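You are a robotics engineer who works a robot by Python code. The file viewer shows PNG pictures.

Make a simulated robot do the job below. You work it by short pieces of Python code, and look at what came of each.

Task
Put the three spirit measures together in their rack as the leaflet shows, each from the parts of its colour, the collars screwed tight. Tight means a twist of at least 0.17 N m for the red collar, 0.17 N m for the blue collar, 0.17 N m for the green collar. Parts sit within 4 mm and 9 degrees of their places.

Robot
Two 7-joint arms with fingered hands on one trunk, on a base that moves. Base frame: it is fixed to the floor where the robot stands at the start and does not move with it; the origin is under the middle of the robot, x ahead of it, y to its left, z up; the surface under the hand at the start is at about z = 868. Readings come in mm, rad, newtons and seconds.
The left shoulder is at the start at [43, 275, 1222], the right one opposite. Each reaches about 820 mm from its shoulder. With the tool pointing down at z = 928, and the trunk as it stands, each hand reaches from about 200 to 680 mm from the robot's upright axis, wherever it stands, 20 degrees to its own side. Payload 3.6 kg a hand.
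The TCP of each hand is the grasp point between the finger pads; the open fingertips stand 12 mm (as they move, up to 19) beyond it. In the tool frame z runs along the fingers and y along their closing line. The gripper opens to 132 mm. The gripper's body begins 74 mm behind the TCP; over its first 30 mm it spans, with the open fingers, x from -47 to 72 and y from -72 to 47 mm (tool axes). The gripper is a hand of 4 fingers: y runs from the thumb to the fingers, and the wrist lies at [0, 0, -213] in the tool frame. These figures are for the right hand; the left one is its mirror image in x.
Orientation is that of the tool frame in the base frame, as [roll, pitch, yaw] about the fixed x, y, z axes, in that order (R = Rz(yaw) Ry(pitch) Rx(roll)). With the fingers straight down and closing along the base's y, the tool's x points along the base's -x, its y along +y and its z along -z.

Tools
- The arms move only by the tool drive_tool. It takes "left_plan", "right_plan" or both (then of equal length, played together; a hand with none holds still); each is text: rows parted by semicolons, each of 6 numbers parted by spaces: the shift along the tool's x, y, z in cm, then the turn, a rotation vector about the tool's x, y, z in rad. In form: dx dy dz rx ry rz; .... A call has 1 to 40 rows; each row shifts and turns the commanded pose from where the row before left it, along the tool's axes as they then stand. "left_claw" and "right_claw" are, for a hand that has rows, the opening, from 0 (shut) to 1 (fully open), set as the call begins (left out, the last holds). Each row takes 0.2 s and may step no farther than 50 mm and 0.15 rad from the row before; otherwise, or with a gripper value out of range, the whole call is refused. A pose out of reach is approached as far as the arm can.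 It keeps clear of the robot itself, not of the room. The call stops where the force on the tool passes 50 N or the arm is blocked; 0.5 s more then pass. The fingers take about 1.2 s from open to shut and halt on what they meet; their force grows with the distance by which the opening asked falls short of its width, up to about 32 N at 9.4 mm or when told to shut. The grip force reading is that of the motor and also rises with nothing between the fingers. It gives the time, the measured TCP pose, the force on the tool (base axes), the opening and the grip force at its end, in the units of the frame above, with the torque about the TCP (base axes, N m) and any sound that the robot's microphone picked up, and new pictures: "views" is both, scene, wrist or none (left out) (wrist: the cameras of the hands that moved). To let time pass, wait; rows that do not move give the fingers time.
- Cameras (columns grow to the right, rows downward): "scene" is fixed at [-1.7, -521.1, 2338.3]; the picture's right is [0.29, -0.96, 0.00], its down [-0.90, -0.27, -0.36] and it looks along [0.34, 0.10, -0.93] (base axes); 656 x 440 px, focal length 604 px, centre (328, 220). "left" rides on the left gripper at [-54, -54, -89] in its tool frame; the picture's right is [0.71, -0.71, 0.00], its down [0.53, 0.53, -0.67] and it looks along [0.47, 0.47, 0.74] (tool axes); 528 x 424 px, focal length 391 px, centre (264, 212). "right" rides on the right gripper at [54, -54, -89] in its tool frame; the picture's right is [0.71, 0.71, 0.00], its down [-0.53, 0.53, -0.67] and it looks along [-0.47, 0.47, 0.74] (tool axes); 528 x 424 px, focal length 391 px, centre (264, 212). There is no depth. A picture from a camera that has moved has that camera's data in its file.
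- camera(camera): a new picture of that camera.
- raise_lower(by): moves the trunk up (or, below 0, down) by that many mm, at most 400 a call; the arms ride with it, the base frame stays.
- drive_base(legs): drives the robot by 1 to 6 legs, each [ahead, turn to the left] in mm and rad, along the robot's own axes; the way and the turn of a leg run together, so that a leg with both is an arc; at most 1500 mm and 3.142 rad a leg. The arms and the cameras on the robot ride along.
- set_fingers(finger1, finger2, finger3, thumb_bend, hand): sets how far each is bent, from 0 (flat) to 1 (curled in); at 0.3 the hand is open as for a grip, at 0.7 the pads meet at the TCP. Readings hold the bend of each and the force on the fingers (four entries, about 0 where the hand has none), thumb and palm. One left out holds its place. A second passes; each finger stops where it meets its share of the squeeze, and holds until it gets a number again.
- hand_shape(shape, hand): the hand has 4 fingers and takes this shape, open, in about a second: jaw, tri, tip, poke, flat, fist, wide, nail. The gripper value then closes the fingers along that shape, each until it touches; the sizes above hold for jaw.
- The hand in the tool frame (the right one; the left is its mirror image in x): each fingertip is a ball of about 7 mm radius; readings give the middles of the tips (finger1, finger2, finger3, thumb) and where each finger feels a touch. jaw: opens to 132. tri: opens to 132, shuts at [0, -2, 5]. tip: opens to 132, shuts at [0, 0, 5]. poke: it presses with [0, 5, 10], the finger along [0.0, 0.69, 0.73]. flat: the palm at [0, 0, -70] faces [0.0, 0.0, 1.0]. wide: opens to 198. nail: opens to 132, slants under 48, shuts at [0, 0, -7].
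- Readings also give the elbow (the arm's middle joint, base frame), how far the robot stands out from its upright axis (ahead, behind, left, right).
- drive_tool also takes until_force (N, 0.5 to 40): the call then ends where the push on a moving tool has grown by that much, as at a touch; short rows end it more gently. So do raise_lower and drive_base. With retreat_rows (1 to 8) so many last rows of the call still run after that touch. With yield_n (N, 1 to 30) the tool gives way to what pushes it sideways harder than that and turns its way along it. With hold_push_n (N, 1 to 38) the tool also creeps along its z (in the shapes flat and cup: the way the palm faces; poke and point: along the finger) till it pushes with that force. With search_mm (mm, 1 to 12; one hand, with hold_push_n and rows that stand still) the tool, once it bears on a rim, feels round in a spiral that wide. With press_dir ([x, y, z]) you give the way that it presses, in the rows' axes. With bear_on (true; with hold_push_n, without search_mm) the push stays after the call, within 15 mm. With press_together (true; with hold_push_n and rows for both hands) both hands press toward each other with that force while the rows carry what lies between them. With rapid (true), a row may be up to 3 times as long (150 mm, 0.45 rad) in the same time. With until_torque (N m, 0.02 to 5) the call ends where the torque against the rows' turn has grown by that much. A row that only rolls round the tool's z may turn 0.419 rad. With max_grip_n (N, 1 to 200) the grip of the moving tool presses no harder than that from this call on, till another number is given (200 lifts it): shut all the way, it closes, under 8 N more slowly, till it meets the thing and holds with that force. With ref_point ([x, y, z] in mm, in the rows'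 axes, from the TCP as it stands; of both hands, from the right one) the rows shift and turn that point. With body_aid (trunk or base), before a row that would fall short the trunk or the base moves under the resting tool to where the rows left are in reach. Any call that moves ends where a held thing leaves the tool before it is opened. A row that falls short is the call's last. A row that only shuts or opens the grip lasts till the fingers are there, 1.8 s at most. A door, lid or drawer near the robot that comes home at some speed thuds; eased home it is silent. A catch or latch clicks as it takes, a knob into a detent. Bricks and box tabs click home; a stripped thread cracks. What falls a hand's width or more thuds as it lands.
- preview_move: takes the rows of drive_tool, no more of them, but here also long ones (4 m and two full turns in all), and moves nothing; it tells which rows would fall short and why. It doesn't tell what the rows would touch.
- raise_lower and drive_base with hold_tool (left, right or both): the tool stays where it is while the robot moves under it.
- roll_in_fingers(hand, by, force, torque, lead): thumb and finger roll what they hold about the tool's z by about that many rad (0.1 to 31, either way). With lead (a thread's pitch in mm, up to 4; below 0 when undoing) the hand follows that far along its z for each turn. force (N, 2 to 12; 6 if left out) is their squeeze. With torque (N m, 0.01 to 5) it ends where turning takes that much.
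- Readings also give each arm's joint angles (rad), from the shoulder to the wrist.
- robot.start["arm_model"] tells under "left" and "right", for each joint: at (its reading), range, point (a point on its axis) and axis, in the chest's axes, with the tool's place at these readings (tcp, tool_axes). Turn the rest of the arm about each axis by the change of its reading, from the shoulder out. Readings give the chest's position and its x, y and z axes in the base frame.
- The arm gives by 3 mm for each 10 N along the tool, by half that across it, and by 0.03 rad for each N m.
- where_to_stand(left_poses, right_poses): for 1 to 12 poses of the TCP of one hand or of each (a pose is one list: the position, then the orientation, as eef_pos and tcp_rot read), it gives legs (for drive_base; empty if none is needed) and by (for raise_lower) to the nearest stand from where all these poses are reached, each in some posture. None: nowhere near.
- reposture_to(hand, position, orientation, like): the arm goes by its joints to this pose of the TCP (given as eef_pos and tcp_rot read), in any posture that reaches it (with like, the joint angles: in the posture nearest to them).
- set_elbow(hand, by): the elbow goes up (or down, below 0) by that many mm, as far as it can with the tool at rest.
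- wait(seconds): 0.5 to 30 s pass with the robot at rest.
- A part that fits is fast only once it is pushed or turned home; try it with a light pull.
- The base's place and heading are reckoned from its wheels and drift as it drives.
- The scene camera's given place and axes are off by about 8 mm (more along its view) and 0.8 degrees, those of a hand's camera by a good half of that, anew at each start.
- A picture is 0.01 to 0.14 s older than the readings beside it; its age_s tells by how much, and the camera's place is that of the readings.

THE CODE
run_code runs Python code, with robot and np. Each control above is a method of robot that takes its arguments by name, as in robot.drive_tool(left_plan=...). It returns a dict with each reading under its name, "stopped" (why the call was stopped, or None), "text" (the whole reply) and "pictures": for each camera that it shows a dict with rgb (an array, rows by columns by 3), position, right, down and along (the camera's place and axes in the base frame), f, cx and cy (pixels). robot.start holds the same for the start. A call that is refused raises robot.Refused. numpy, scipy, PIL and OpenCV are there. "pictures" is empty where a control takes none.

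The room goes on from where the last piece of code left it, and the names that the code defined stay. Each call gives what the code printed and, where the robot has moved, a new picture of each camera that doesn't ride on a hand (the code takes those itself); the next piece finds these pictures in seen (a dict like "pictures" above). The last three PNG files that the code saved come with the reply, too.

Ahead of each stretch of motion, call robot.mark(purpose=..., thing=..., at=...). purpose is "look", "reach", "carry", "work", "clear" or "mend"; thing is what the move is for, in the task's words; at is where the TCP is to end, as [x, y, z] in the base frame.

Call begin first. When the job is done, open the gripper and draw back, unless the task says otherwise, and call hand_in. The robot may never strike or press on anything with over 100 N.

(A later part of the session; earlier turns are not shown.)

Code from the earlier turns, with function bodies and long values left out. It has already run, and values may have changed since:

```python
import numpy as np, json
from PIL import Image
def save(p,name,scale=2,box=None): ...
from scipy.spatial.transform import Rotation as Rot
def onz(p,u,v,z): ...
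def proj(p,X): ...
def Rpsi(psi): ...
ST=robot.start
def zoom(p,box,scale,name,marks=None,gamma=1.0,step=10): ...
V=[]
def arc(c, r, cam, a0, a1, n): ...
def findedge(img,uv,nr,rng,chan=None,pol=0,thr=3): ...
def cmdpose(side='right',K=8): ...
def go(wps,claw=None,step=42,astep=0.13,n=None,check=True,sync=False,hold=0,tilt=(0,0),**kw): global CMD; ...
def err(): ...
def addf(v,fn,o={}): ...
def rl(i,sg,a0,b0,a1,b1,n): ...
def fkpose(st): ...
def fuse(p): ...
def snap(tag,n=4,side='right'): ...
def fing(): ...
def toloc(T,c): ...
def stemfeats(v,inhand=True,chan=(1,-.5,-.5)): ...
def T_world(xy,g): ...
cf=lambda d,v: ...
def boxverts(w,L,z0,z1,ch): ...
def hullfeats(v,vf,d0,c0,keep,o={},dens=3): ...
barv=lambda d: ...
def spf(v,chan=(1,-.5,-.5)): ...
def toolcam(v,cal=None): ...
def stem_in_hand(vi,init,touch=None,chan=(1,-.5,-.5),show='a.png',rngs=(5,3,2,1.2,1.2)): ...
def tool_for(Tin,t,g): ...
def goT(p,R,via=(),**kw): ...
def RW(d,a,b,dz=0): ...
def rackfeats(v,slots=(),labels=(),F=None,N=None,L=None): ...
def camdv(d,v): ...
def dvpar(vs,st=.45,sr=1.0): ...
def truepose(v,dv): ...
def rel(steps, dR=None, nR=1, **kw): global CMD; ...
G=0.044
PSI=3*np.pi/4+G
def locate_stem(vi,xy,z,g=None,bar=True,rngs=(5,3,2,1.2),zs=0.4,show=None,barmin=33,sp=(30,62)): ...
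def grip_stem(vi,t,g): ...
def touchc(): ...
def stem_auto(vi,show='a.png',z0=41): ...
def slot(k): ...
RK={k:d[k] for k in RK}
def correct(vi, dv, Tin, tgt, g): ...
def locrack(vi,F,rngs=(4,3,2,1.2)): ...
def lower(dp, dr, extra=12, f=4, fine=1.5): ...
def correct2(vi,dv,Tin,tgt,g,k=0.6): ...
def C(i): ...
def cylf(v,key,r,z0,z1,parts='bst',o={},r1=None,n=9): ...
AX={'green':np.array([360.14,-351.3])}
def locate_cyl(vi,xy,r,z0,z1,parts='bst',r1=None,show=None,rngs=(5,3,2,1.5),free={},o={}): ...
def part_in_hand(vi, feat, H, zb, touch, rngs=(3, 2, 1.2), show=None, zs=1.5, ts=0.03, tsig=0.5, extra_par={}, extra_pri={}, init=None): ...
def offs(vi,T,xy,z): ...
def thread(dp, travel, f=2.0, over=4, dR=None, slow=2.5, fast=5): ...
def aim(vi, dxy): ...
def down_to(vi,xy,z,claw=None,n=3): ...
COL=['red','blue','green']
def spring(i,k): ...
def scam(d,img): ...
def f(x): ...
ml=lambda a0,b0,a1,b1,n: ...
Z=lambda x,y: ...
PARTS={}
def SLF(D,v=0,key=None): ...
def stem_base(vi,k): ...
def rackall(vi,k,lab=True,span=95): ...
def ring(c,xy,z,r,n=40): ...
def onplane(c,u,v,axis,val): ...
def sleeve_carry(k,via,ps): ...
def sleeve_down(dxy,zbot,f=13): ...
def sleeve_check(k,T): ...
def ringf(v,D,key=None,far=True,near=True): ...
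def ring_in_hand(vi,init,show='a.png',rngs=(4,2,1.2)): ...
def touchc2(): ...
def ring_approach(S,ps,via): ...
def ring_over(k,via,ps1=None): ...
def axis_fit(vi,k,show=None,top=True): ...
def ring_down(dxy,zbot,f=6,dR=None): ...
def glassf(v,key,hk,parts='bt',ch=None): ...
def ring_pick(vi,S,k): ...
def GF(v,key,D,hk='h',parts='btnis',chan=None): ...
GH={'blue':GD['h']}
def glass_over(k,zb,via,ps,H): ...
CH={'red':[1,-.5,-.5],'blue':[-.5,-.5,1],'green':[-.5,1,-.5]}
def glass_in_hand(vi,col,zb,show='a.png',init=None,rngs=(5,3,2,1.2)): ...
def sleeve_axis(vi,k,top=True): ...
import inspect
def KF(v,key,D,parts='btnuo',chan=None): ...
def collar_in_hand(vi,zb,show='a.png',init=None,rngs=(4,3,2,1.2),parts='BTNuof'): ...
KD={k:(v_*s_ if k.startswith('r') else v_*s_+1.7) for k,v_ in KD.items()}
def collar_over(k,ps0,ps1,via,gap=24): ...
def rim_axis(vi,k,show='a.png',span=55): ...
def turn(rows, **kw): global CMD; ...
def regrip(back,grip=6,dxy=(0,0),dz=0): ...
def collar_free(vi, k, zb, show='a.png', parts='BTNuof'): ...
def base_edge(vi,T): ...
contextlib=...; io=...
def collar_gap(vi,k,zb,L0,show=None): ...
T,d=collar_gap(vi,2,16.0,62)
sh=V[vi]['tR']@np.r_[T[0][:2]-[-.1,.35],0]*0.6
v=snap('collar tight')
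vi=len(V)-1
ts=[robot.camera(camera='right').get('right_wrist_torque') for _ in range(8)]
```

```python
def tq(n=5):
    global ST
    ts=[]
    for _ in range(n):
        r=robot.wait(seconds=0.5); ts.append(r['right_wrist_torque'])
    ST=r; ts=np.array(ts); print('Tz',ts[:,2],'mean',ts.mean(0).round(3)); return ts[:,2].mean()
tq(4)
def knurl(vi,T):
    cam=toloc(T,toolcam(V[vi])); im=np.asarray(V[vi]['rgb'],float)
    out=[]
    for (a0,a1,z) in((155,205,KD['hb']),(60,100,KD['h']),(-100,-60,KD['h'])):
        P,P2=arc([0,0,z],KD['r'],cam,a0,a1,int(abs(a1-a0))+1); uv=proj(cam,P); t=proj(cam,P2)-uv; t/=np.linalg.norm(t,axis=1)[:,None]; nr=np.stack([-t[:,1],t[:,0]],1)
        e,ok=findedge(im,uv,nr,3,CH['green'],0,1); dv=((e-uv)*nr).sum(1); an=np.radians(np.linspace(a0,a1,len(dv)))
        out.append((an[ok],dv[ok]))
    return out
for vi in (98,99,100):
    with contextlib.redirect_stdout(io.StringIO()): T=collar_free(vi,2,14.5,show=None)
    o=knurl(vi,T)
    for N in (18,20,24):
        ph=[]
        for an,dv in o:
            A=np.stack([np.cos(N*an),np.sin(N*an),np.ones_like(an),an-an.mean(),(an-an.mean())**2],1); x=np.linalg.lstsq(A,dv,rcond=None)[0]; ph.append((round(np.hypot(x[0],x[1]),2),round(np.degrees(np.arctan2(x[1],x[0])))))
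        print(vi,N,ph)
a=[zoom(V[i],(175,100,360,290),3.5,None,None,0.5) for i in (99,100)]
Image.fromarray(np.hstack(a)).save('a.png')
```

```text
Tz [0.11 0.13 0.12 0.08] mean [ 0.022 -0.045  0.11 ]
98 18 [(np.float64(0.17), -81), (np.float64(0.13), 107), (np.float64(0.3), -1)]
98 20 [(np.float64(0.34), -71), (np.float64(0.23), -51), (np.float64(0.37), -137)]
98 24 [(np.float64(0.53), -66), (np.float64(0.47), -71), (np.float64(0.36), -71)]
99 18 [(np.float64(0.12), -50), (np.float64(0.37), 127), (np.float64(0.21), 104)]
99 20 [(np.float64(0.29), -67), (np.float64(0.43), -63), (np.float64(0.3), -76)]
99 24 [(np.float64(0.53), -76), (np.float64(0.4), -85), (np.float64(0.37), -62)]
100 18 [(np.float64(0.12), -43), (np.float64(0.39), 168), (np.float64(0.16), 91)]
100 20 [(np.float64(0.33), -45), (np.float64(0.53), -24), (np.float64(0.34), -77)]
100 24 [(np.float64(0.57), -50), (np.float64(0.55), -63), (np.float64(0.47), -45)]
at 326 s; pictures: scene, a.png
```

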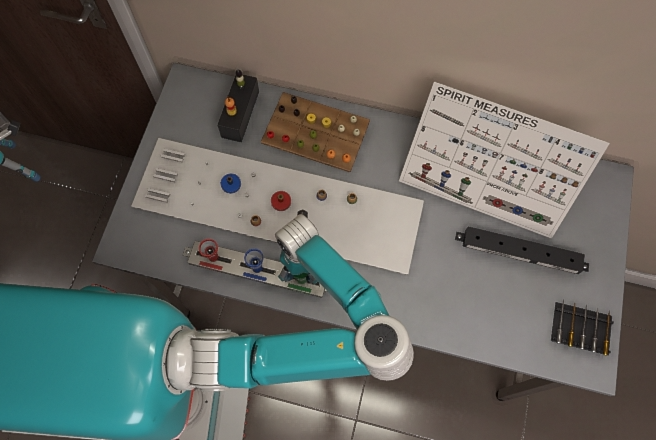

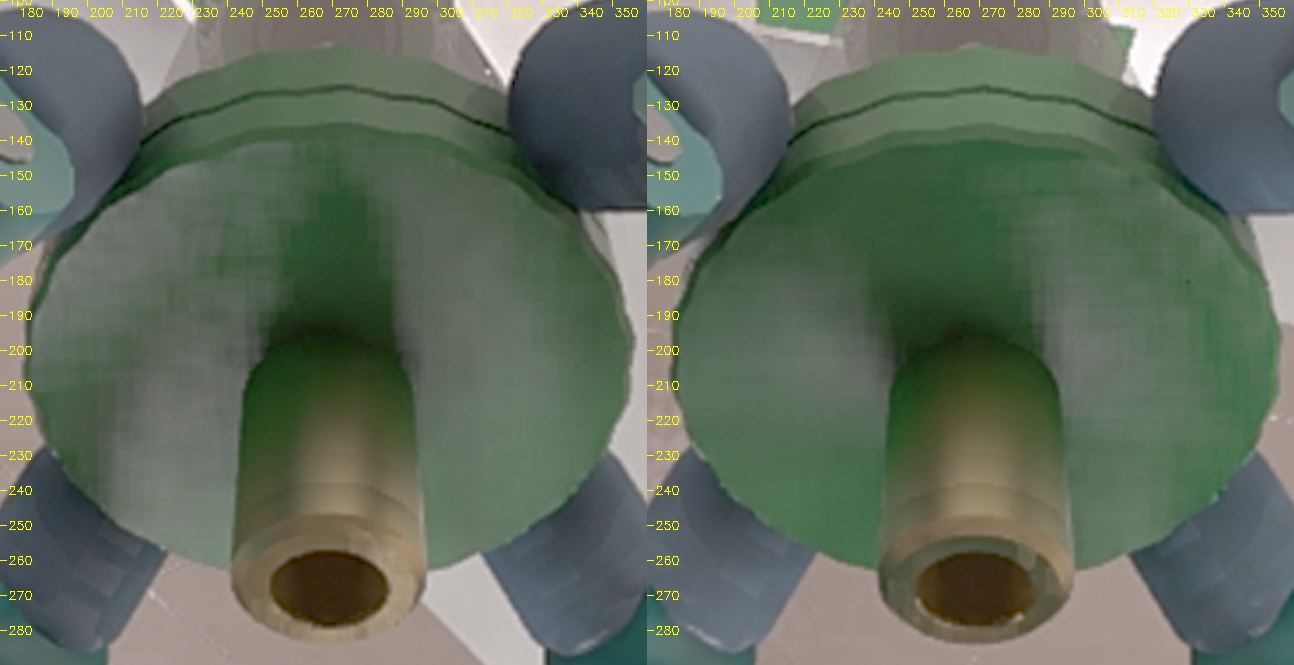

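```python
r=turn([(0,0,0,0.04)]*20,until_torque=0.16); fing()
tq(3)
v=snap('collar tight2'); vi=len(V)-1; save(v,'b.png',2)
collar_gap(vi,2,14,61.5);
```

```text
t 330.9 stop None | pos [359.0, -350.7, 985.1] tilt [-0.0016 -0.004 ] psi 1.7786 | F [1.1, -0.1, 1.9] T [-0.01, -0.06, 0.11] w 49.0 gf 8.1
j7 0.787 [2.094, -3.665]
tips [[29.6, 0.2, 5.2], [0.0, 30.0, 5.1], [-29.8, 0.8, 5.2], [-0.1, -29.9, 5.4]] touch [[25.6, -0.2, 4.4], [-0.5, 27.2, 5.3], [-25.8, 0.0, 5.0], [0.9, -26.2, 5.7]] ff [7.2, 7.5, 6.9, 0.0, 7.9, 0.1]
Tz [0.1  0.12 0.1 ] mean [ 0.003 -0.04   0.107]
view 101 collar tight2 tool [ 359.44 -349.83  985.55] [-0.0008 -0.0067  1.7797] err None
101 [ 0.56  0.24 13.89] [-0.0054  0.0042 -1.    ] {'L': np.float64(61.727), 'k': array([ 0.003, -0.   ])} 0.16 [8, 9, 24, 30] engaged 8.67
at 332 s; pictures: scene, b.png
```

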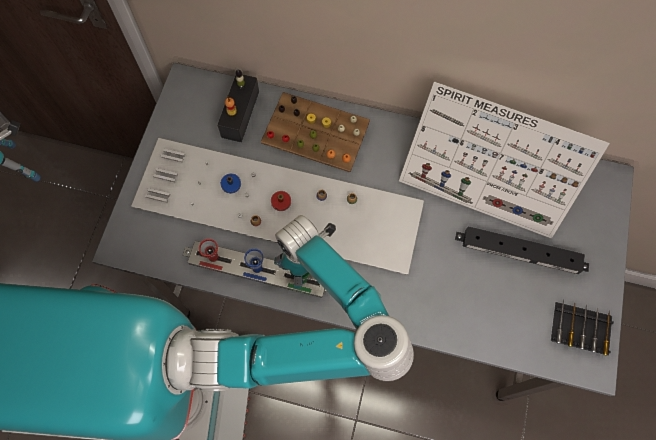

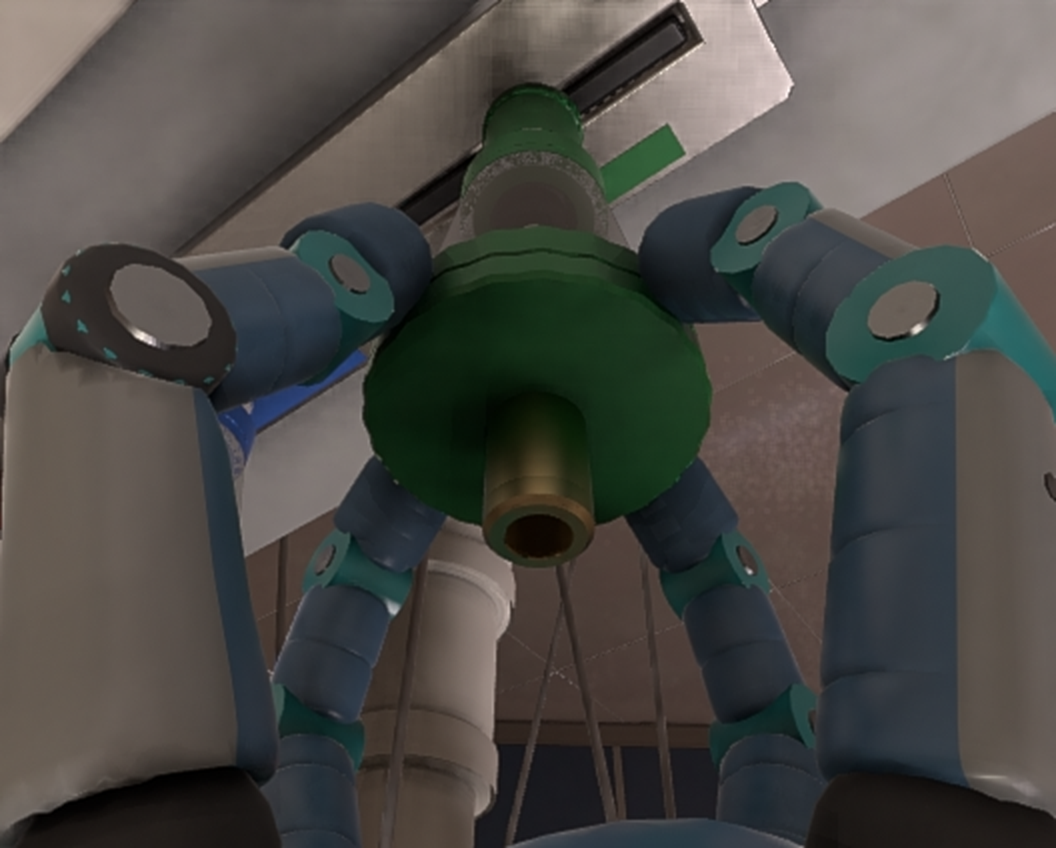

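```python
r=turn([(0,0,0,0)]*5+[(0,0,0,0.035)]*12,hold_push_n=22,until_torque=0.17,max_grip_n=20,claw=0); fing()
tq(3)
v=snap('collar tight3'); vi=len(V)-1; save(v,'b.png',2)
collar_gap(vi,2,13,61.5);
```

```text
t 337.8 stop None | pos [361.3, -349.3, 981.9] tilt [-0.0076 -0.005 ] psi 1.3656 | F [0.4, 0.1, 22.5] T [-0.04, -0.01, 0.18] w 48.7 gf 19.9
j7 1.21 [1.745, -4.189]
tips [[29.5, 0.0, 3.4], [0.0, 30.1, 3.8], [-28.8, -0.5, 4.0], [0.8, -29.3, 4.7]] touch [[26.0, 0.5, 3.9], [-0.7, 27.0, 4.2], [-26.1, -0.1, 3.4], [0.2, -26.5, 3.6]] ff [20.4, 21.1, 19.4, 0.1, 21.5, 0.0]
Tz [0.15 0.1  0.09] mean [-0.043 -0.003  0.113]
view 102 collar tight3 tool [ 360.69 -349.41  981.78] [-0.0082 -0.0051  1.3628] err None
102 [ 0.51  0.64 10.86] [-0.012  -0.0109 -0.9999] {'L': np.float64(62.279), 'k': array([ 0.011, -0.003])} 0.16 [6, 9, 24, 31] engaged 8.12
at 339 s; pictures: scene, b.png
```

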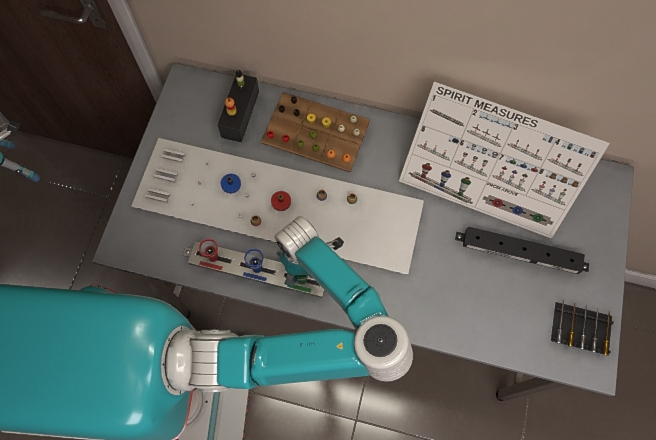

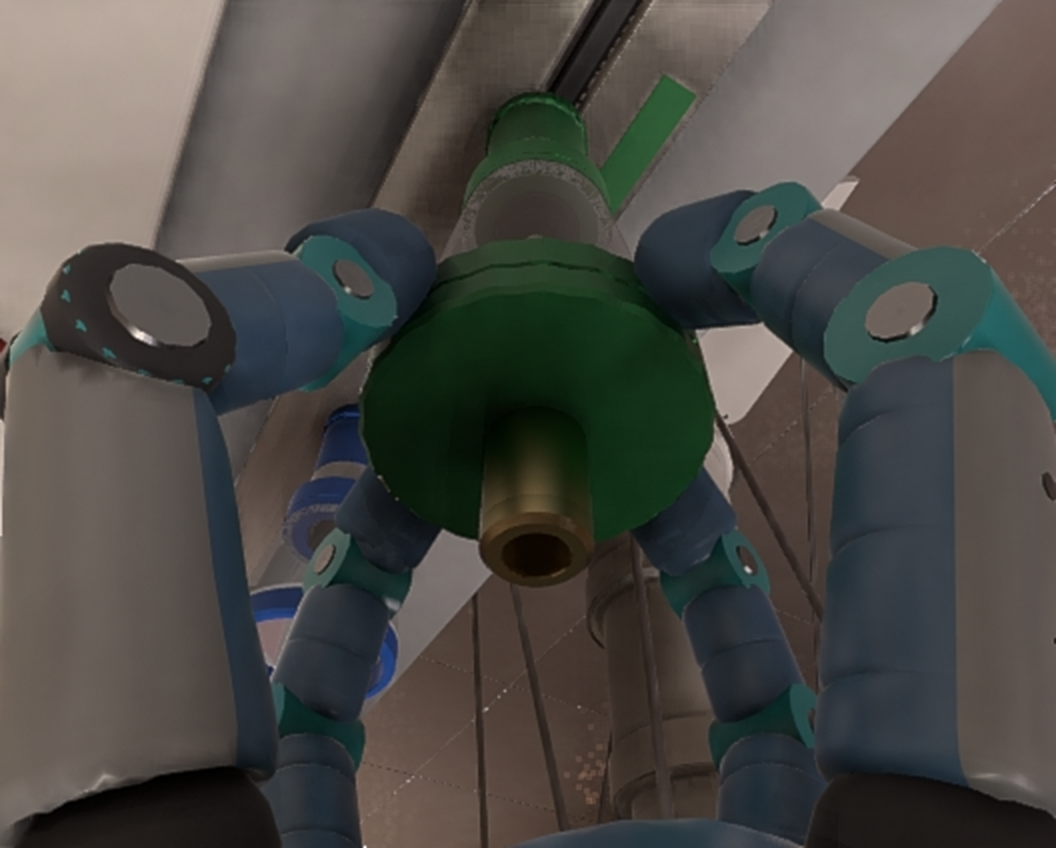

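```python
print(ST['right_ft_force'],ST.get('right_mean force'))
def bp(vi,uv,y):
    tc=toolcam(V[vi]); d=np.array(tc['along'])+np.array(tc['right'])*(uv[0]-tc['cx'])/tc['f']+np.array(tc['down'])*(uv[1]-tc['cy'])/tc['f']
    s=(y-tc['position'][1])/d[1]; return tc['position']+s*d
obs={87:((993,283),(856,159)),82:((969,289),(822,181)),88:((902,309),(756,225)),78:((873,319),(731,239))}
for vi,(a,b) in obs.items():
    print(vi,V[vi]['st']['right_fingertips'][0],V[vi]['st']['right_bend'][0],[bp(vi,(np.array(p)-.5)/2,y).round(1) for p,y in((a,-11),(b,-9))])
for vi in range(len(V)):
    st=V[vi].get('st',{}); 
    if 'right_fingertips' in st and vi in(0,1,5,6,13,24,26,35,36,52,54,55,57): print(vi,V[vi]['tag'],st['right_shape'],st['right_bend'],st['right_fingertips'])
pl=robot.camera(camera='left')['pictures']['left']; save(pl,'a.png',2); save(V[36],'b.png',2)
print(RK)
print(robot.start['arm_model']['left'])
```

```text
[-0.7, -0.3, 22.1] [0.17, -0.57, 22.4]
87 [45.8, 0.6, 5.6] 0.46 [array([ 57.7, -11. , -39.7]), array([ 55.6,  -9. , -10.8])]
82 [41.4, -0.3, 4.6] 0.49 [array([ 56.3, -11. , -38.9]), array([ 51.9,  -9. , -10.2])]
88 [30.5, -0.4, 4.8] 0.56 [array([ 51.8, -11. , -36.7]), array([43.9, -9. , -9. ])]
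78 [25.3, -0.2, 5.0] 0.58 [array([ 49.6, -11. , -35.8]), array([40.7, -9. , -8.1])]
5 red stem pre jaw [0.53, 0.53, 0.53, 0.47] [[34.7, 0.1, 4.8], [-0.3, 34.7, 5.8], [-35.0, 0.0, 5.1], [0.5, -44.9, 4.6]]
6 red stem grip jaw [0.68, 0.69, 0.68, 0.69] [[8.1, 0.7, 7.6], [0.0, 6.6, 7.0], [-8.2, 0.3, 6.7], [-0.2, -9.9, 6.2]]
13 blue grip jaw [0.7, 0.69, 0.69, 0.7] [[7.2, -0.8, 5.9], [-0.1, 8.3, 5.5], [-8.0, -0.2, 6.0], [0.1, -6.4, 5.1]]
24 spring0 above jaw [0.62, 0.62, 0.61, 0.62] [[21.3, 0.1, 4.0], [-0.3, 21.5, 4.4], [-21.4, 0.4, 4.7], [-0.8, -20.8, 5.4]]
26 spring0 grip jaw [0.67, 0.67, 0.68, 0.67] [[11.4, 0.4, 5.2], [-0.5, 11.1, 4.8], [-11.2, -0.5, 5.4], [0.5, -10.8, 5.3]]
35 green sleeve above jaw [0.57, 0.57, 0.57, 0.58] [[28.1, -0.3, 5.2], [0.7, 28.4, 6.1], [-28.0, 0.1, 4.2], [-0.3, -27.2, 4.4]]
36 green sleeve grip jaw [0.65, 0.64, 0.64, 0.65] [[15.5, 0.3, 4.4], [0.7, 17.4, 4.9], [-17.6, 0.5, 5.0], [0.3, -14.5, 5.1]]
52 ring0 grip jaw [0.68, 0.68, 0.69, 0.68] [[10.0, -0.1, 5.8], [-0.6, 10.0, 5.5], [-9.8, -0.1, 5.6], [-0.5, -10.1, 4.6]]
54 nail open nail [0.11, 0.33, 0.11, 0.32] [[90.6, -0.4, -5.4], [-0.8, 67.4, 6.7], [-91.5, 0.3, -6.2], [-0.6, -68.9, 6.9]]
55 nail above ring0 nail [0.06, 0.68, 0.08, 0.56] [[95.5, -0.1, -8.0], [-0.5, 19.5, -6.7], [-93.1, 0.1, -5.8], [0.1, -18.7, -6.6]]
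57 nail grip nail [0.15, 0.73, 0.1, 0.61] [[86.9, -0.5, -2.2], [-0.1, 10.8, -8.4], [-91.9, 0.2, -4.9], [0.1, -10.4, -8.7]]
{'c': array([ 350.08769398, -120.47719131]), 'g': np.float64(0.04360617503556655), 'z': np.float64(873.1751266002725), 'sl': np.float64(46.556641233257125), 'sw': np.float64(5.917273714509304), 'P': np.float64(115.18722946319747), 'l0': np.float64(29.952101073938707), 'lb0': np.float64(-18.268438592034354), 'lb1': np.float64(-28.06699519175203), 'eF': np.float64(29.340628748852055), 'eN': np.float64(-29.65446929584232), 'eL': np.float64(59.377505187059846)}
{'at': [1.79106, 0.4859, -1.17618, 1.49819, -1.33012, 1.71356, -0.15586], 'range': [[-1.15192, 2.96706], [-0.40143, 2.56563], [-2.56563, 2.56563], [0.03491, 2.51327], [-2.86234, 2.86234], [-2.00713, 2.00713], [-3.00197, 3.00197]], 'point': [[18.9, 214.6, 1.5], [38.5, 275.4, 24.9], [128.2, 286.0, 49.3], [340.1, 281.9, 109.9], [381.7, 197.2, 130.5], [411.4, 5.7, 158.9], [412.3, 5.7, 103.9]], 'axis': [[0.0003, -0.9554, -0.2955], [-0.2193, -0.2883, 0.9321], [-0.9588, -0.1131, -0.2606], [0.2719, -0.0995, -0.9572], [-0.1517, 0.9778, -0.1447], [0.9877, 0.1555, 0.0154], [-0.0156, 0.0, 0.9999]], 'slides': [False, False, False, False, False, False, False], 'tcp': [414.8, 5.7, -54.0], 'tool_axes': [[-0.9999, -0.0003, -0.0156], [-0.0003, 1.0, 0.0], [0.0156, 0.0, -0.9999]]}
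at 339 s; pictures: a.png, b.png
```

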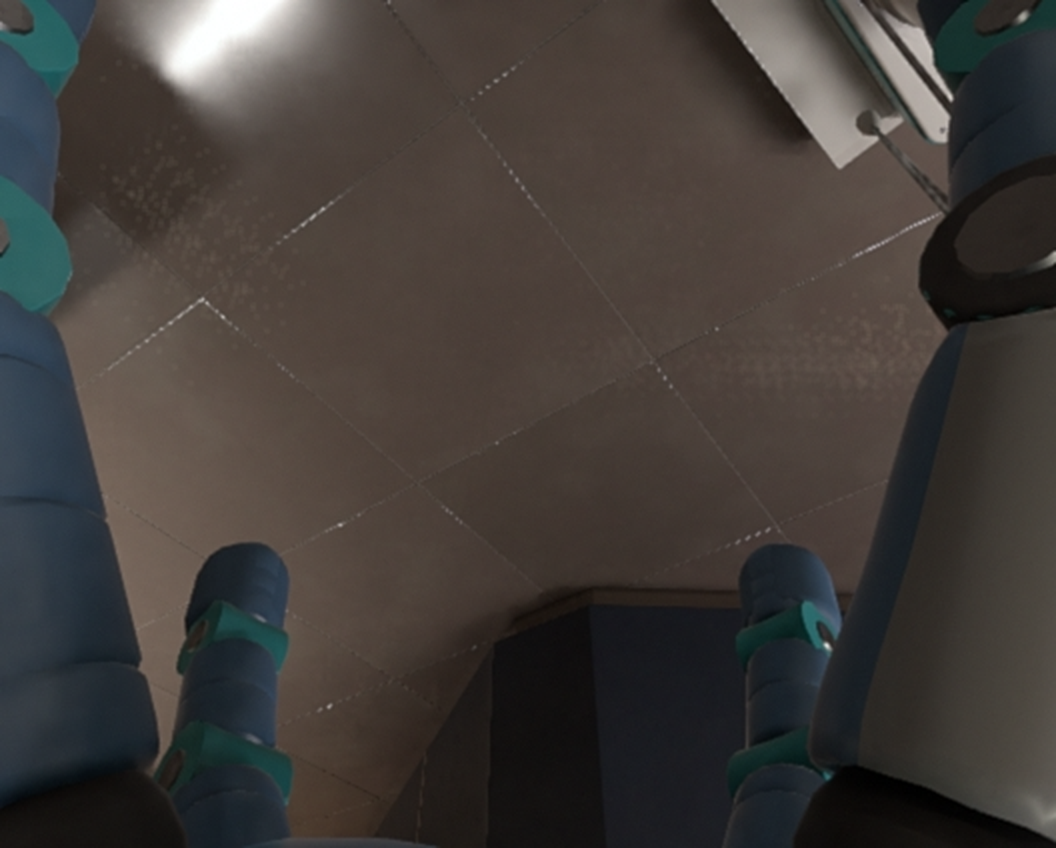

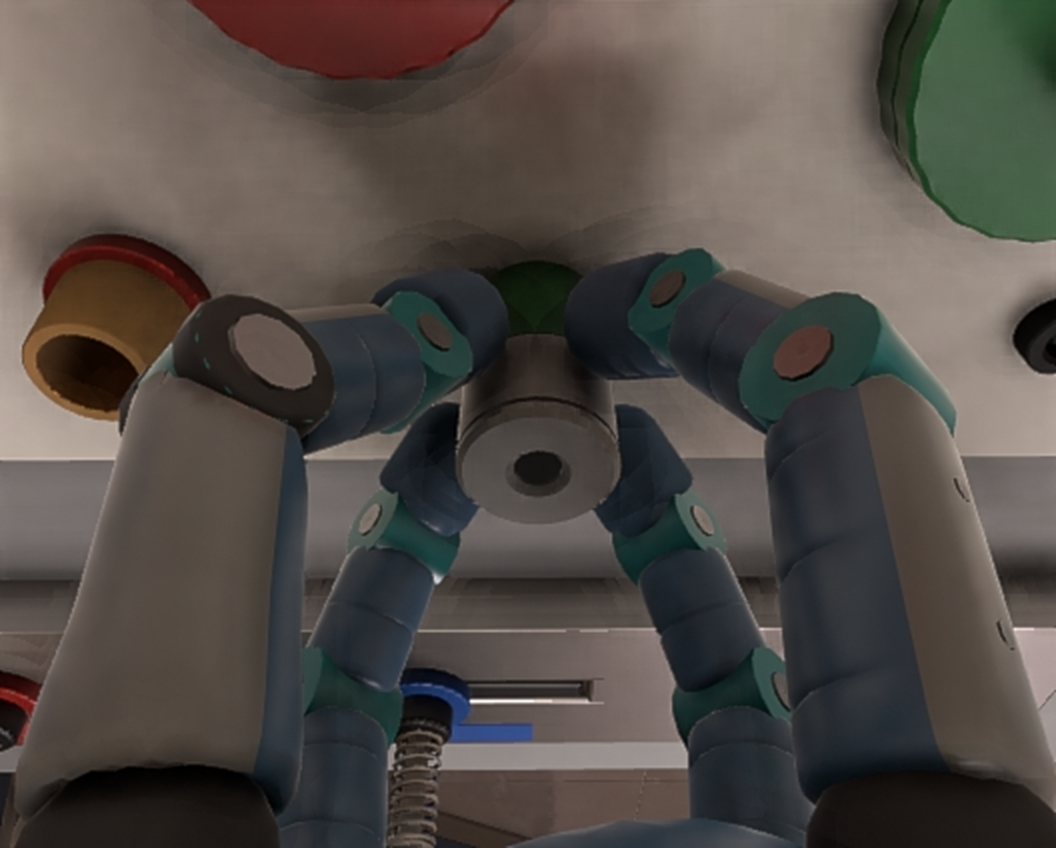

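```python
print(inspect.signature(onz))
for vi,uvs in ((82,[(230,323),(300,323),(410,323.5)]),(77,[(200,349),(300,349)]),(86,[(150,184.5),(360,184.5)])):
    print(vi,[onz(C(vi),np.array(u,float),863.0).round(1) for u in uvs])
def fchain(t):
    return np.array([[34,-80],[49.6+.42*(t-25.5),-35.8-.19*(t-25.5)],[40.7+.74*(t-25.5),-8.1-.13*(t-25.5)],[t,5]])
def hand_spheres(ts,side):
    # ts: radial place of finger1, finger2, finger3, thumb ; returns centres, radii, labels (tool frame)
    sx=1 if side=='right' else -1; dirs=[(sx,0),(0,1),(-sx,0),(0,-1)]; P=[];Rr=[];Lb=[]
    for i,(t,dv) in enumerate(zip(ts,dirs)):
        ch=fchain(t)
        for j,(r0,r1,n) in enumerate(((11.5,11.5,8),(11.5,10.5,6),(10.5,7.5,5))):
            for s in np.linspace(0,1,n):
                q=ch[j]+(ch[j+1]-ch[j])*s; P.append([q[0]*dv[0],q[0]*dv[1],q[1]]); Rr.append(r0+(r1-r0)*s); Lb.append('f%d_%d'%(i,j)+('t' if j==2 and s>.4 else ''))
    for z in(-80,-92,-104):
        for a in np.arange(16)*np.pi/8: P.append([37*np.cos(a),37*np.sin(a),z]); Rr.append(10); Lb.append('palm')
    for z in(-130,-160): P.append([0,0,z]); Rr.append(44); Lb.append('neck')
    for z in(-190,-213): P.append([0,0,z]); Rr.append(58); Lb.append('wrist')
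    P.append([sx*56,-56,-94]); Rr.append(22); Lb.append('cam')
    P.append([sx*42,-42,-115]); Rr.append(20); Lb.append('cam')
    return np.array(P),np.array(Rr),np.array(Lb)
eu=np.array([np.cos(G),np.sin(G)]); ev=np.array([-np.sin(G),np.cos(G)]); RC=AX['blue']
def sd_cyl(P,c,r0,r1,z0,z1):
    rr=np.linalg.norm(P[:,:2]-c,axis=1); zc=np.clip(P[:,2],z0,z1); r=r0+(r1-r0)*(zc-z0)/(z1-z0); a=rr-r; b=np.abs(P[:,2]-zc)
    return np.where(b>0,np.hypot(np.maximum(a,0),b),a)
def glass_r(k,z):
    top=912.6+GH[COL[k]]; return np.interp(z,[912.6,924,top-8,top],[15.6,15.6,21.8,22.2])
def env(P,EDGE=-54):
    u=(P[:,:2]-RC)@eu; v=(P[:,:2]-RC)@ev; D={}
    D['table']=np.hypot(np.maximum(EDGE-u,0),np.maximum(P[:,2]-867.5,0))+np.minimum(P[:,2]-867.5,0)*(u>EDGE)
    D['rack']=np.sqrt(np.maximum(np.abs(u)-30,0)**2+np.maximum(np.abs(v)-176,0)**2+np.maximum(P[:,2]-876,0)**2)
    for k in range(3):
        c=AX[COL[k]]; top=912.6+GH[COL[k]]
        D['body%d'%k]=np.minimum.reduce([sd_cyl(P,c,12.8,12,876,912.6),sd_cyl(P,c,15.6,15.6,912.6,924),sd_cyl(P,c,15.6,21.8,924,top-8)])
        D['collar%d'%k]=np.minimum(sd_cyl(P,c,26.5,26.5,top-8.7,top+7),sd_cyl(P,c,7.5,7.5,top,top+28))
    return D
def Rleft(az,al,roll):
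    z=np.array([np.cos(az)*np.cos(al),np.sin(az)*np.cos(al),-np.sin(al)]); y=np.array([-np.sin(az),np.cos(az),0]); x=np.cross(y,z)
    return np.stack([x,y,z],1)@Rot.from_rotvec([0,0,roll]).as_matrix()
def lpose(k,az,al,roll,zg,back):
    # upper pair of fingertips at height zg, 'back' mm short of the glass's axis
    R=Rleft(az,al,roll); R0=Rleft(az,al,0); up=-R0[:,0]*np.sign(-R0[2,0]); lat=np.sqrt((glass_r(k,zg)+5.0)**2-back**2)
    mid=np.r_[AX[COL[k]]-back*np.array([np.cos(az),np.sin(az)]),zg]
    return mid-up*lat-R[:,2]*5,R,lat*np.sqrt(2)
def lclear(k,az,al,roll,zg,back,tl=None,topen=None,psir=None,verbose=False,tube=False):
    p,R,t=lpose(k,az,al,roll,zg,back); dirs=np.array([(-1,0,0),(0,1,0),(1,0,0),(0,-1,0)])@R.T; upper=dirs[:,2]>0
    ts=[(topen or t) if u else (topen or tl or 24) for u in upper]
    S,Rr,Lb=hand_spheres(ts,'left'); W=S@R.T+p; out={}
    for nm,D in env(W).items():
        m=np.ones(len(D),bool)
        if nm=='body%d'%k and not topen: m=np.array([not l.endswith('t') for l in Lb])
        i=np.argmin((D-Rr)[m]); out[nm]=((D-Rr)[m][i],Lb[m][i])
    if psir is not None:
        top=912.6+GH[COL[k]]; S2,R2,L2=hand_spheres([12 if tube else 30.5]*4,'right'); best=(1e9,'')
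        for ps in psir:
            W2=S2@Rpsi(ps).T+np.r_[AX[COL[k]],top+(26 if tube else 7)]; DD=np.linalg.norm(W[:,None]-W2[None],axis=2)-Rr[:,None]-R2[None]; i,j=np.unravel_index(DD.argmin(),DD.shape)
            if DD[i,j]<best[0]: best=(DD[i,j],Lb[i]+'/'+L2[j])
        out['right']=best
    if verbose: print({k_:(round(v_[0],1),str(v_[1])) for k_,v_ in out.items() if v_[0]<25})
    return min(v_[0] for v_ in out.values())
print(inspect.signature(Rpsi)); print(Rpsi(2.4).round(2))
for roll in(np.pi/4,3*np.pi/4,-np.pi/4,-3*np.pi/4): print(round(roll,2),'cam dir',(Rleft(0,0,roll)@[-1,-1,0]).round(2))
```

```text
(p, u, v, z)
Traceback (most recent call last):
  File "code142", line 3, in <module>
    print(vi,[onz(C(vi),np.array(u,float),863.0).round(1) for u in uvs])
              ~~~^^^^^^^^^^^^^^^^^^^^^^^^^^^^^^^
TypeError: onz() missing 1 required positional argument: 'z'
at 339 s; pictures: none, as the robot has not moved
```

```python
eu=np.array([np.cos(G),np.sin(G)]); ev=np.array([-np.sin(G),np.cos(G)]); RC=AX['blue']
for vi,uvs in ((82,[(230,323),(300,323),(410,323.5)]),(77,[(200,349),(300,349)]),(86,[(150,184.5),(360,184.5)])):
    print(vi,[((onz(C(vi),*u,863.0)[:2]-RC)@eu).round(1) for u in uvs])
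def fchain(t):
    return np.array([[34,-80],[49.6+.42*(t-25.5),-35.8-.19*(t-25.5)],[40.7+.74*(t-25.5),-8.1-.13*(t-25.5)],[t,5]])
def hand_spheres(ts,side):
    sx=1 if side=='right' else -1; dirs=[(sx,0),(0,1),(-sx,0),(0,-1)]; P=[];Rr=[];Lb=[]
    for i,(t,dv) in enumerate(zip(ts,dirs)):
        ch=fchain(t)
        for j,(r0,r1,n) in enumerate(((11.5,11.5,8),(11.5,10.5,6),(10.5,7.5,5))):
            for s in np.linspace(0,1,n):
                q=ch[j]+(ch[j+1]-ch[j])*s; P.append([q[0]*dv[0],q[0]*dv[1],q[1]]); Rr.append(r0+(r1-r0)*s); Lb.append('f%d_%d'%(i,j)+('t' if j==2 and s>.4 else ''))
    for z in(-80,-92,-104):
        for a in np.arange(16)*np.pi/8: P.append([37*np.cos(a),37*np.sin(a),z]); Rr.append(10); Lb.append('palm')
    for z in(-130,-160): P.append([0,0,z]); Rr.append(44); Lb.append('neck')
    for z in(-190,-213): P.append([0,0,z]); Rr.append(58); Lb.append('wrist')
    P.append([sx*56,-56,-94]); Rr.append(22); Lb.append('cam')
    P.append([sx*42,-42,-115]); Rr.append(20); Lb.append('cam')
    return np.array(P),np.array(Rr),np.array(Lb)
def sd_cyl(P,c,r0,r1,z0,z1):
    rr=np.linalg.norm(P[:,:2]-c,axis=1); zc=np.clip(P[:,2],z0,z1); r=r0+(r1-r0)*(zc-z0)/(z1-z0); a=rr-r; b=np.abs(P[:,2]-zc)
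    return np.where(b>0,np.hypot(np.maximum(a,0),b),a)
def glass_r(k,z):
    top=912.6+GH[COL[k]]; return np.interp(z,[912.6,924,top-8,top],[15.6,15.6,21.8,22.2])
EDGE=-60
def env(P):
    u=(P[:,:2]-RC)@eu; v=(P[:,:2]-RC)@ev; D={}
    D['table']=np.hypot(np.maximum(EDGE-u,0),np.maximum(P[:,2]-866.5,0))+np.minimum(P[:,2]-866.5,0)*(u>EDGE)
    D['rack']=np.sqrt(np.maximum(np.abs(u)-30,0)**2+np.maximum(np.abs(v)-176,0)**2+np.maximum(P[:,2]-876,0)**2)
    for k in range(3):
        c=AX[COL[k]]; top=912.6+GH[COL[k]]
        D['body%d'%k]=np.minimum.reduce([sd_cyl(P,c,12.8,12,876,912.6),sd_cyl(P,c,15.6,15.6,912.6,924),sd_cyl(P,c,15.6,21.8,924,top-8)])
        D['collar%d'%k]=np.minimum(sd_cyl(P,c,26.5,26.5,top-8.7,top+7),sd_cyl(P,c,7.5,7.5,top,top+28))
    return D
def Rleft(az,al,roll):
    z=np.array([np.cos(az)*np.cos(al),np.sin(az)*np.cos(al),-np.sin(al)]); y=np.array([-np.sin(az),np.cos(az),0]); x=np.cross(y,z)
    return np.stack([x,y,z],1)@Rot.from_rotvec([0,0,roll]).as_matrix()
def lpose(k,az,al,roll,zg,back):
    R=Rleft(az,al,roll); R0=Rleft(az,al,0); up=R0[:,0]*np.sign(R0[2,0]); lat=np.sqrt((glass_r(k,zg)+5.0)**2-back**2)
    mid=np.r_[AX[COL[k]]-back*np.array([np.cos(az),np.sin(az)]),zg]
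    return mid-up*lat-R[:,2]*5,R,lat*np.sqrt(2)
def lclear(k,az,al,roll,zg,back,tl=None,topen=None,psir=None,verbose=False,tube=False):
    p,R,t=lpose(k,az,al,roll,zg,back); dirs=np.array([(-1,0,0),(0,1,0),(1,0,0),(0,-1,0)])@R.T; upper=dirs[:,2]>0
    ts=[(topen or t) if u else (topen or tl or 24) for u in upper]
    S,Rr,Lb=hand_spheres(ts,'left'); W=S@R.T+p; out={}
    for nm,D in env(W).items():
        m=np.ones(len(D),bool)
        if nm=='body%d'%k and not topen: m=np.array([not l.endswith('t') for l in Lb])
        i=np.argmin((D-Rr)[m]); out[nm]=((D-Rr)[m][i],Lb[m][i])
    if psir is not None:
        top=912.6+GH[COL[k]]; S2,R2,L2=hand_spheres([12 if tube else 30.5]*4,'right'); best=(1e9,'')
        for ps in psir:
            W2=S2@Rpsi(ps).T+np.r_[AX[COL[k]],top+(26 if tube else 7)]; DD=np.linalg.norm(W[:,None]-W2[None],axis=2)-Rr[:,None]-R2[None]; i,j=np.unravel_index(DD.argmin(),DD.shape)
            if DD[i,j]<best[0]: best=(DD[i,j],Lb[i]+'/'+L2[j])
        out['right']=best
    if verbose: print({k_:(round(float(v_[0]),1),str(v_[1])) for k_,v_ in out.items() if v_[0]<25})
    return min(v_[0] for v_ in out.values())
print(Rpsi(2.4).round(2))
for roll in(np.pi/4,3*np.pi/4,-np.pi/4,-3*np.pi/4): print(round(roll,2),'cam dir',(Rleft(0,0,roll)@[-1,-1,0]).round(2))
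for al in (10,20,30):
  for zg in (920,926,932):
    for back in (0,6):
        print(al,zg,back,end=' '); lclear(0,np.radians(-25),np.radians(al),-np.pi/4,zg,back,psir=[np.radians(-25+90)+d_ for d_ in(-.2,0,.2)],verbose=True)
```

```text
82 [np.float64(-73.0), np.float64(-72.8), np.float64(-73.4)]
77 [np.float64(-70.1), np.float64(-70.8)]
86 [np.float64(-79.2), np.float64(-79.8)]
[[ 0.74 -0.68  0.  ]
 [-0.68 -0.74  0.  ]
 [ 0.    0.   -1.  ]]
0.79 cam dir [ 0.   -1.41 -0.  ]
2.36 cam dir [ 0.   -0.   -1.41]
-0.79 cam dir [0.   0.   1.41]
-2.36 cam dir [0.   1.41 0.  ]
10 920 0 {'table': (-5.4, 'f1_0'), 'rack': (-11.5, 'f1_0'), 'body0': (2.6, 'f3_2'), 'collar0': (3.5, 'f0_1'), 'right': (2.2, 'cam/f1_0')}
10 920 6 {'table': (-4.5, 'f1_0'), 'rack': (-11.3, 'f1_1'), 'body0': (4.2, 'f0_2'), 'collar0': (4.4, 'f0_1'), 'right': (7.8, 'f0_1/f2_2t')}
10 926 0 {'table': (0.1, 'f1_0'), 'rack': (-9.4, 'f1_0'), 'body0': (1.4, 'f3_2'), 'collar0': (-1.0, 'f3_1'), 'right': (0.4, 'f0_1/f2_2t')}
10 926 6 {'table': (0.9, 'f1_0'), 'rack': (-8.0, 'f1_1'), 'body0': (3.0, 'f3_2'), 'collar0': (0.4, 'f3_1'), 'right': (2.7, 'f0_1/f2_2t')}
10 932 0 {'table': (4.4, 'f1_0'), 'rack': (-5.1, 'f1_0'), 'body0': (1.2, 'f3_2'), 'collar0': (-3.4, 'f3_2'), 'right': (-4.5, 'f0_1/f2_2t')}
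10 932 6 {'table': (5.2, 'f1_0'), 'rack': (-3.8, 'f1_1'), 'body0': (2.7, 'f0_2'), 'collar0': (-2.2, 'f0_2'), 'right': (-1.2, 'f3_1/f0_2t')}
20 920 0 {'table': (1.8, 'f1_1'), 'rack': (-7.7, 'f1_1'), 'body0': (1.8, 'f3_2'), 'collar0': (0.7, 'f3_1'), 'right': (-9.3, 'cam/f1_0')}
20 920 6 {'table': (2.6, 'f1_1'), 'rack': (-6.9, 'f1_1'), 'body0': (3.0, 'f0_2'), 'collar0': (2.3, 'f0_1'), 'right': (-3.8, 'cam/f1_0')}
20 926 0 {'table': (7.2, 'f1_1'), 'rack': (-2.3, 'f1_1'), 'body0': (0.5, 'f0_2'), 'collar0': (-2.8, 'f0_1'), 'right': (-7.1, 'cam/f1_0')}
20 926 6 {'table': (8.0, 'f1_1'), 'rack': (-1.5, 'f1_1'), 'body0': (1.8, 'f0_2'), 'collar0': (-1.6, 'f3_1'), 'right': (-1.6, 'cam/f1_0')}
20 932 0 {'table': (11.6, 'f1_1'), 'rack': (2.1, 'f1_1'), 'body0': (0.3, 'f0_2'), 'collar0': (-4.6, 'f0_2'), 'right': (-7.1, 'f0_1/f2_2t')}
20 932 6 {'table': (12.3, 'f1_1'), 'rack': (2.8, 'f1_1'), 'body0': (1.6, 'f3_2'), 'collar0': (-3.5, 'f3_2'), 'right': (-4.2, 'f0_1/f2_2t')}
30 920 0 {'table': (7.4, 'f1_1'), 'rack': (-2.1, 'f1_1'), 'body0': (1.1, 'f0_2'), 'collar0': (-1.6, 'f0_1'), 'right': (-20.4, 'cam/f1_0')}
30 920 6 {'table': (8.1, 'f1_1'), 'rack': (-1.4, 'f1_1'), 'body0': (1.9, 'f3_2'), 'collar0': (-0.3, 'f3_1'), 'right': (-14.9, 'cam/f1_0')}
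30 926 0 {'table': (12.9, 'f1_1'), 'rack': (3.4, 'f1_1'), 'body0': (-0.2, 'f3_2'), 'collar0': (-4.1, 'f0_1'), 'right': (-17.9, 'cam/f1_0')}
30 926 6 {'table': (13.6, 'f1_1'), 'rack': (4.1, 'f1_1'), 'body0': (0.7, 'f3_2'), 'collar0': (-3.2, 'f3_1'), 'right': (-12.5, 'cam/f1_0')}
30 932 0 {'table': (17.4, 'f1_1'), 'rack': (7.9, 'f1_1'), 'body0': (-0.4, 'f3_2'), 'collar0': (-5.5, 'f3_2'), 'right': (-15.5, 'cam/f1_0')}
30 932 6 {'table': (18.1, 'f1_1'), 'rack': (8.6, 'f1_1'), 'body0': (0.5, 'f0_2'), 'collar0': (-4.6, 'f0_2'), 'right': (-10.1, 'cam/f1_0')}
at 339 s; pictures: none, as the robot has not moved
```

```python
EDGE=-70
src=inspect.getsource(hand_spheres).replace('((11.5,11.5,8),(11.5,10.5,6),(10.5,7.5,5))','((11,11,8),(11,10,6),(10,7.3,5))'); exec(src)
def lower_t(k,p,R):
    # where the lower pair meets the sleeve or glass
    dirs=np.array([(-1,0,0),(0,1,0),(1,0,0),(0,-1,0)])@R.T; d=dirs[np.argmin(dirs[:,2])]
    ts=np.arange(45,7,-0.5); W=p+R[:,2]*5+ts[:,None]*d; D=env(W)['body%d'%k]-5
    return ts[np.argmax(D<0)] if (D<0).any() else 7.
def lc2(k,az,al,roll,zg,back,psir,verbose=False,tube=False):
    p,R,t=lpose(k,az,al,roll,zg,back); dirs=np.array([(-1,0,0),(0,1,0),(1,0,0),(0,-1,0)])@R.T; upper=dirs[:,2]>0; tl=lower_t(k,p,R)
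    S,Rr,Lb=hand_spheres([t if u else tl for u in upper],'left'); W=S@R.T+p; out={}
    for nm,D in env(W).items():
        if nm=='body%d'%k: continue
        i=np.argmin(D-Rr); out[nm]=((D-Rr)[i],Lb[i])
    top=912.6+GH[COL[k]]; S2,R2,L2=hand_spheres([12 if tube else 30.5]*4,'right'); best=(1e9,'')
    for ps in psir:
        W2=S2@Rpsi(ps).T+np.r_[AX[COL[k]],top+(26 if tube else 8)]; DD=np.linalg.norm(W[:,None]-W2[None],axis=2)-Rr[:,None]-R2[None]; i,j=np.unravel_index(DD.argmin(),DD.shape)
        if DD[i,j]<best[0]: best=(DD[i,j],Lb[i]+'/'+L2[j])
    out['right']=best
    if verbose: print('t',round(t,1),tl,{k_:(round(float(v_[0]),1),str(v_[1])) for k_,v_ in out.items() if v_[0]<25})
    return min(v_[0] for v_ in out.values())
import itertools
for azd in (2.5,-15,-30):
  for back in (0,5,10,14,17):
    best=max((lc2(0,np.radians(azd),np.radians(al),np.pi/4,zg,back,[np.radians(azd+90)+d_ for d_ in(-.2,0,.2)]),al,zg) for al in(5,10,15,20,25,30,35,40) for zg in(916,918,920,922,924,926,928,930,933))
    print(azd,back,np.round(best,1),end=' '); lc2(0,np.radians(azd),np.radians(best[1]),np.pi/4,best[2],back,[np.radians(azd+90)+d_ for d_ in(-.2,0,.2)],True)
```

```text
2.5 0 [ -1.  25. 920.] t 29.1 15.5 {'table': (8.5, 'f2_1'), 'rack': (-1.0, 'f2_1'), 'collar0': (-0.0, 'f1_1'), 'right': (1.3, 'f1_1/f2_2t')}
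2.5 5 [  2.1  30.  916. ] t 28.3 7.0 {'table': (11.0, 'f2_1'), 'rack': (2.1, 'f2_1'), 'collar0': (2.6, 'f1_1'), 'right': (3.9, 'palm/f1_1')}
2.5 10 [  3.2  25.  918. ] t 25.5 7.0 {'table': (12.4, 'f2_1'), 'rack': (3.9, 'f2_1'), 'collar0': (3.2, 'f1_1'), 'right': (7.8, 'f0_1/f0_2t')}
2.5 14 [  4.4  25.  916. ] t 21.4 7.0 {'table': (13.0, 'f2_1'), 'rack': (5.7, 'f2_1'), 'collar0': (4.4, 'f1_1'), 'right': (9.6, 'f1_0/f1_1')}
2.5 17 [  5.1  20.  916. ] t 16.5 7.0 {'table': (12.5, 'f2_0'), 'rack': (6.6, 'f2_1'), 'collar0': (5.1, 'f1_1'), 'right': (10.4, 'f1_1/f1_2t')}
-15 0 [ -1.  25. 920.] t 29.1 15.5 {'table': (8.5, 'f2_1'), 'rack': (-1.0, 'f2_1'), 'collar0': (-0.0, 'f0_1'), 'right': (1.3, 'f0_1/f0_2t')}
-15 5 [  1.5  30.  916. ] t 28.3 7.0 {'table': (11.0, 'f2_1'), 'rack': (1.5, 'f2_1'), 'collar0': (2.6, 'f1_1'), 'right': (3.9, 'palm/f1_1')}
-15 10 [  3.1  30.  916. ] t 25.5 7.0 {'table': (12.7, 'f2_1'), 'rack': (3.2, 'f2_1'), 'collar0': (3.1, 'f0_1'), 'right': (7.2, 'palm/f1_1')}
-15 14 [  3.5  25.  916. ] t 21.4 7.0 {'table': (13.0, 'f2_1'), 'rack': (3.5, 'f2_1'), 'collar0': (4.4, 'f0_1'), 'right': (9.6, 'f0_0/f1_1')}
-15 17 [  4.8  20.  916. ] t 16.5 7.0 {'table': (12.5, 'f2_0'), 'rack': (4.8, 'f2_1'), 'collar0': (5.1, 'f0_1'), 'right': (10.4, 'f0_1/f1_2t')}
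-30 0 [ -1.  25. 920.] t 29.1 15.5 {'table': (8.5, 'f2_1'), 'rack': (-1.0, 'f2_1'), 'collar0': (-0.0, 'f1_1'), 'right': (1.3, 'f0_1/f0_2t')}
-30 5 [  1.5  30.  916. ] t 28.3 7.0 {'table': (11.0, 'f2_1'), 'rack': (1.5, 'f2_1'), 'collar0': (2.6, 'f1_1'), 'right': (3.9, 'palm/f1_1')}
-30 10 [  3.1  30.  916. ] t 25.5 7.0 {'table': (12.7, 'f2_1'), 'rack': (3.2, 'f2_1'), 'collar0': (3.1, 'f0_1'), 'right': (7.2, 'palm/f1_1')}
-30 14 [  3.5  25.  916. ] t 21.4 7.0 {'table': (13.0, 'f2_1'), 'rack': (3.5, 'f2_1'), 'collar0': (4.4, 'f1_1'), 'right': (9.6, 'f1_0/f1_1')}
-30 17 [  3.9  20.  916. ] t 16.5 7.0 {'table': (12.5, 'f2_0'), 'rack': (3.9, 'f2_1'), 'collar0': (5.1, 'f1_1'), 'right': (10.4, 'f1_1/f1_2t')}
at 339 s; pictures: none, as the robot has not moved
```

```python
def pose6(p,R): return [*np.round(p,1),*Rot.from_matrix(R).as_euler('xyz').round(4)]
LG={0:(918,10),1:(928,6),2:(940,4)}
def lposes(azs,al=25,roll=np.pi/4,ks=(0,1,2),pre=True):
    L=[]
    for k in ks:
        p,R,t=lpose(k,np.radians(azs[k]),np.radians(al),roll,*LG[k]); L.append(pose6(p,R))
        if pre: L.append(pose6(p-R[:,2]*50,R))
    return L
Rtop=[pose6(np.r_[AX[COL[k]],912.6+GH[COL[k]]+dz],Rpsi(PSI)) for k in range(3) for dz in(8,45)]
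Rmat=[pose6(np.r_[PARTS[n],885],Rpsi(PSI)) for n in('collar red','collar blue','cork red','cork blue','cork green')]
def wts(L,Rr):
    try:
        r=robot.where_to_stand(left_poses=L,right_poses=Rr); return {k:v for k,v in r.items() if k in('legs','by')} or r['text']
    except robot.Refused as e: return 'refused '+str(e)
print(robot.where_to_stand(left_poses=lposes((-30,-30,-30)),right_poses=Rtop)['text'])
for az in(0,-15,-30,-40):
    print(az,'tops',wts(lposes((az,)*3),Rtop),'| +collars',wts(lposes((az,)*3),Rtop+Rmat[:2]),'| all',wts(lposes((az,)*3),Rtop+Rmat))
```

```text
legs: [[0.0, 1.326], [-309.2, 0.0], [0.0, -1.065]]
by: 0.0
0 tops {'legs': [[0.0, 1.374], [-382.4, 0.0], [0.0, -0.85]], 'by': 100.0} | +collars {'legs': [[0.0, -1.429], [530.3, 0.0], [0.0, 2.477]], 'by': 100.0} | all {'legs': [[0.0, -1.429], [530.3, 0.0], [0.0, 2.477]], 'by': 100.0}
-15 tops {'legs': [[0.0, 1.326], [-309.2, 0.0], [0.0, -1.065]], 'by': 100.0} | +collars {'legs': [[0.0, -1.429], [530.3, 0.0], [0.0, 2.477]], 'by': 100.0} | all {'legs': [[0.0, -1.429], [530.3, 0.0], [0.0, 2.477]], 'by': 100.0}
-30 tops {'legs': [[0.0, 1.326], [-309.2, 0.0], [0.0, -1.065]], 'by': 0.0} | +collars {'legs': [[0.0, 1.326], [-309.2, 0.0], [0.0, -0.803]], 'by': 0.0} | all {'legs': [[0.0, 1.326], [-309.2, 0.0], [0.0, -0.803]], 'by': 0.0}
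-40 tops {'legs': [[0.0, -1.571], [225.0, 0.0], [0.0, 1.571]], 'by': 100.0} | +collars {'legs': [[0.0, 1.25], [-237.2, 0.0], [0.0, -0.988]], 'by': -200.0} | all {'legs': [[0.0, 1.25], [-237.2, 0.0], [0.0, -0.988]], 'by': -200.0}
at 339 s; pictures: scene
```

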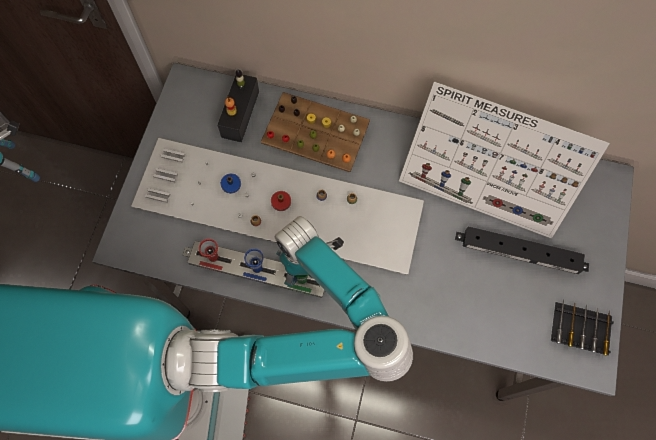

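```python
import time
CUR=np.array(ST['robot x, y, heading'],float); print(CUR)
def vst(P6,base,dz=0):
    out=[]; a=CUR[2]-base[2]; Rz=Rot.from_rotvec([0,0,a]).as_matrix()
    for q in P6:
        p=Rz@(np.array(q[:3])-[base[0],base[1],0])+[CUR[0],CUR[1],-dz]; out.append(pose6(p,Rz@Rot.from_euler('xyz',q[3:]).as_matrix()))
    return out
def okat(base,L=None,Rr=None,dz=0):
    a={}
    if L: a['left_poses']=vst(L,base,dz)
    if Rr: a['right_poses']=vst(Rr,base,dz)
    r=robot.where_to_stand(**a); return (not r.get('legs')) and r.get('legs') is not None and abs(r.get('by') or 0)<1
t0=time.time()
for back in(0,60,120):
  for h in(0.207,0,-0.2,-0.4,-0.6):
    b=np.array([CUR[0]-back*np.cos(.207),CUR[1]-back*np.sin(.207),h])
    s=''
    for k,azs in((0,(-15,-30,-45,-60,-75)),(1,(-15,-30,-42)),(2,(-15,-30,-42))):
        s+=' %s:'%COL[k]+''.join('X' if okat(b,lposes((az,)*3,ks=(k,),pre=False)) else '.' for az in azs)
    print(back,h,s,round(time.time()-t0))
    if time.time()-t0>100: break
  if time.time()-t0>100: break
```

```text
[ -1.6   -10.6     0.207]
0 0.207  red:..XXX blue:... green:... 3
0 0  red:.XXXX blue:... green:... 6
0 -0.2  red:XXXXX blue:... green:... 8
0 -0.4  red:XXXXX blue:.XX green:... 11
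0 -0.6  red:X.XXX blue:XXX green:..X 14
60 0.207  red:..XXX blue:... green:... 17
60 0  red:XXXXX blue:... green:... 20
60 -0.2  red:XXXXX blue:... green:... 23
60 -0.4  red:XXXXX blue:XXX green:..X 26
60 -0.6  red:XXXXX blue:XXX green:.XX 28
120 0.207  red:.XXX. blue:... green:... 31
120 0  red:X.XXX blue:..X green:... 34
120 -0.2  red:XXXXX blue:.XX green:... 37
120 -0.4  red:XXXXX blue:XXX green:... 39
120 -0.6  red:XXXXX blue:XXX green:.XX 42
at 339 s; pictures: scene
```

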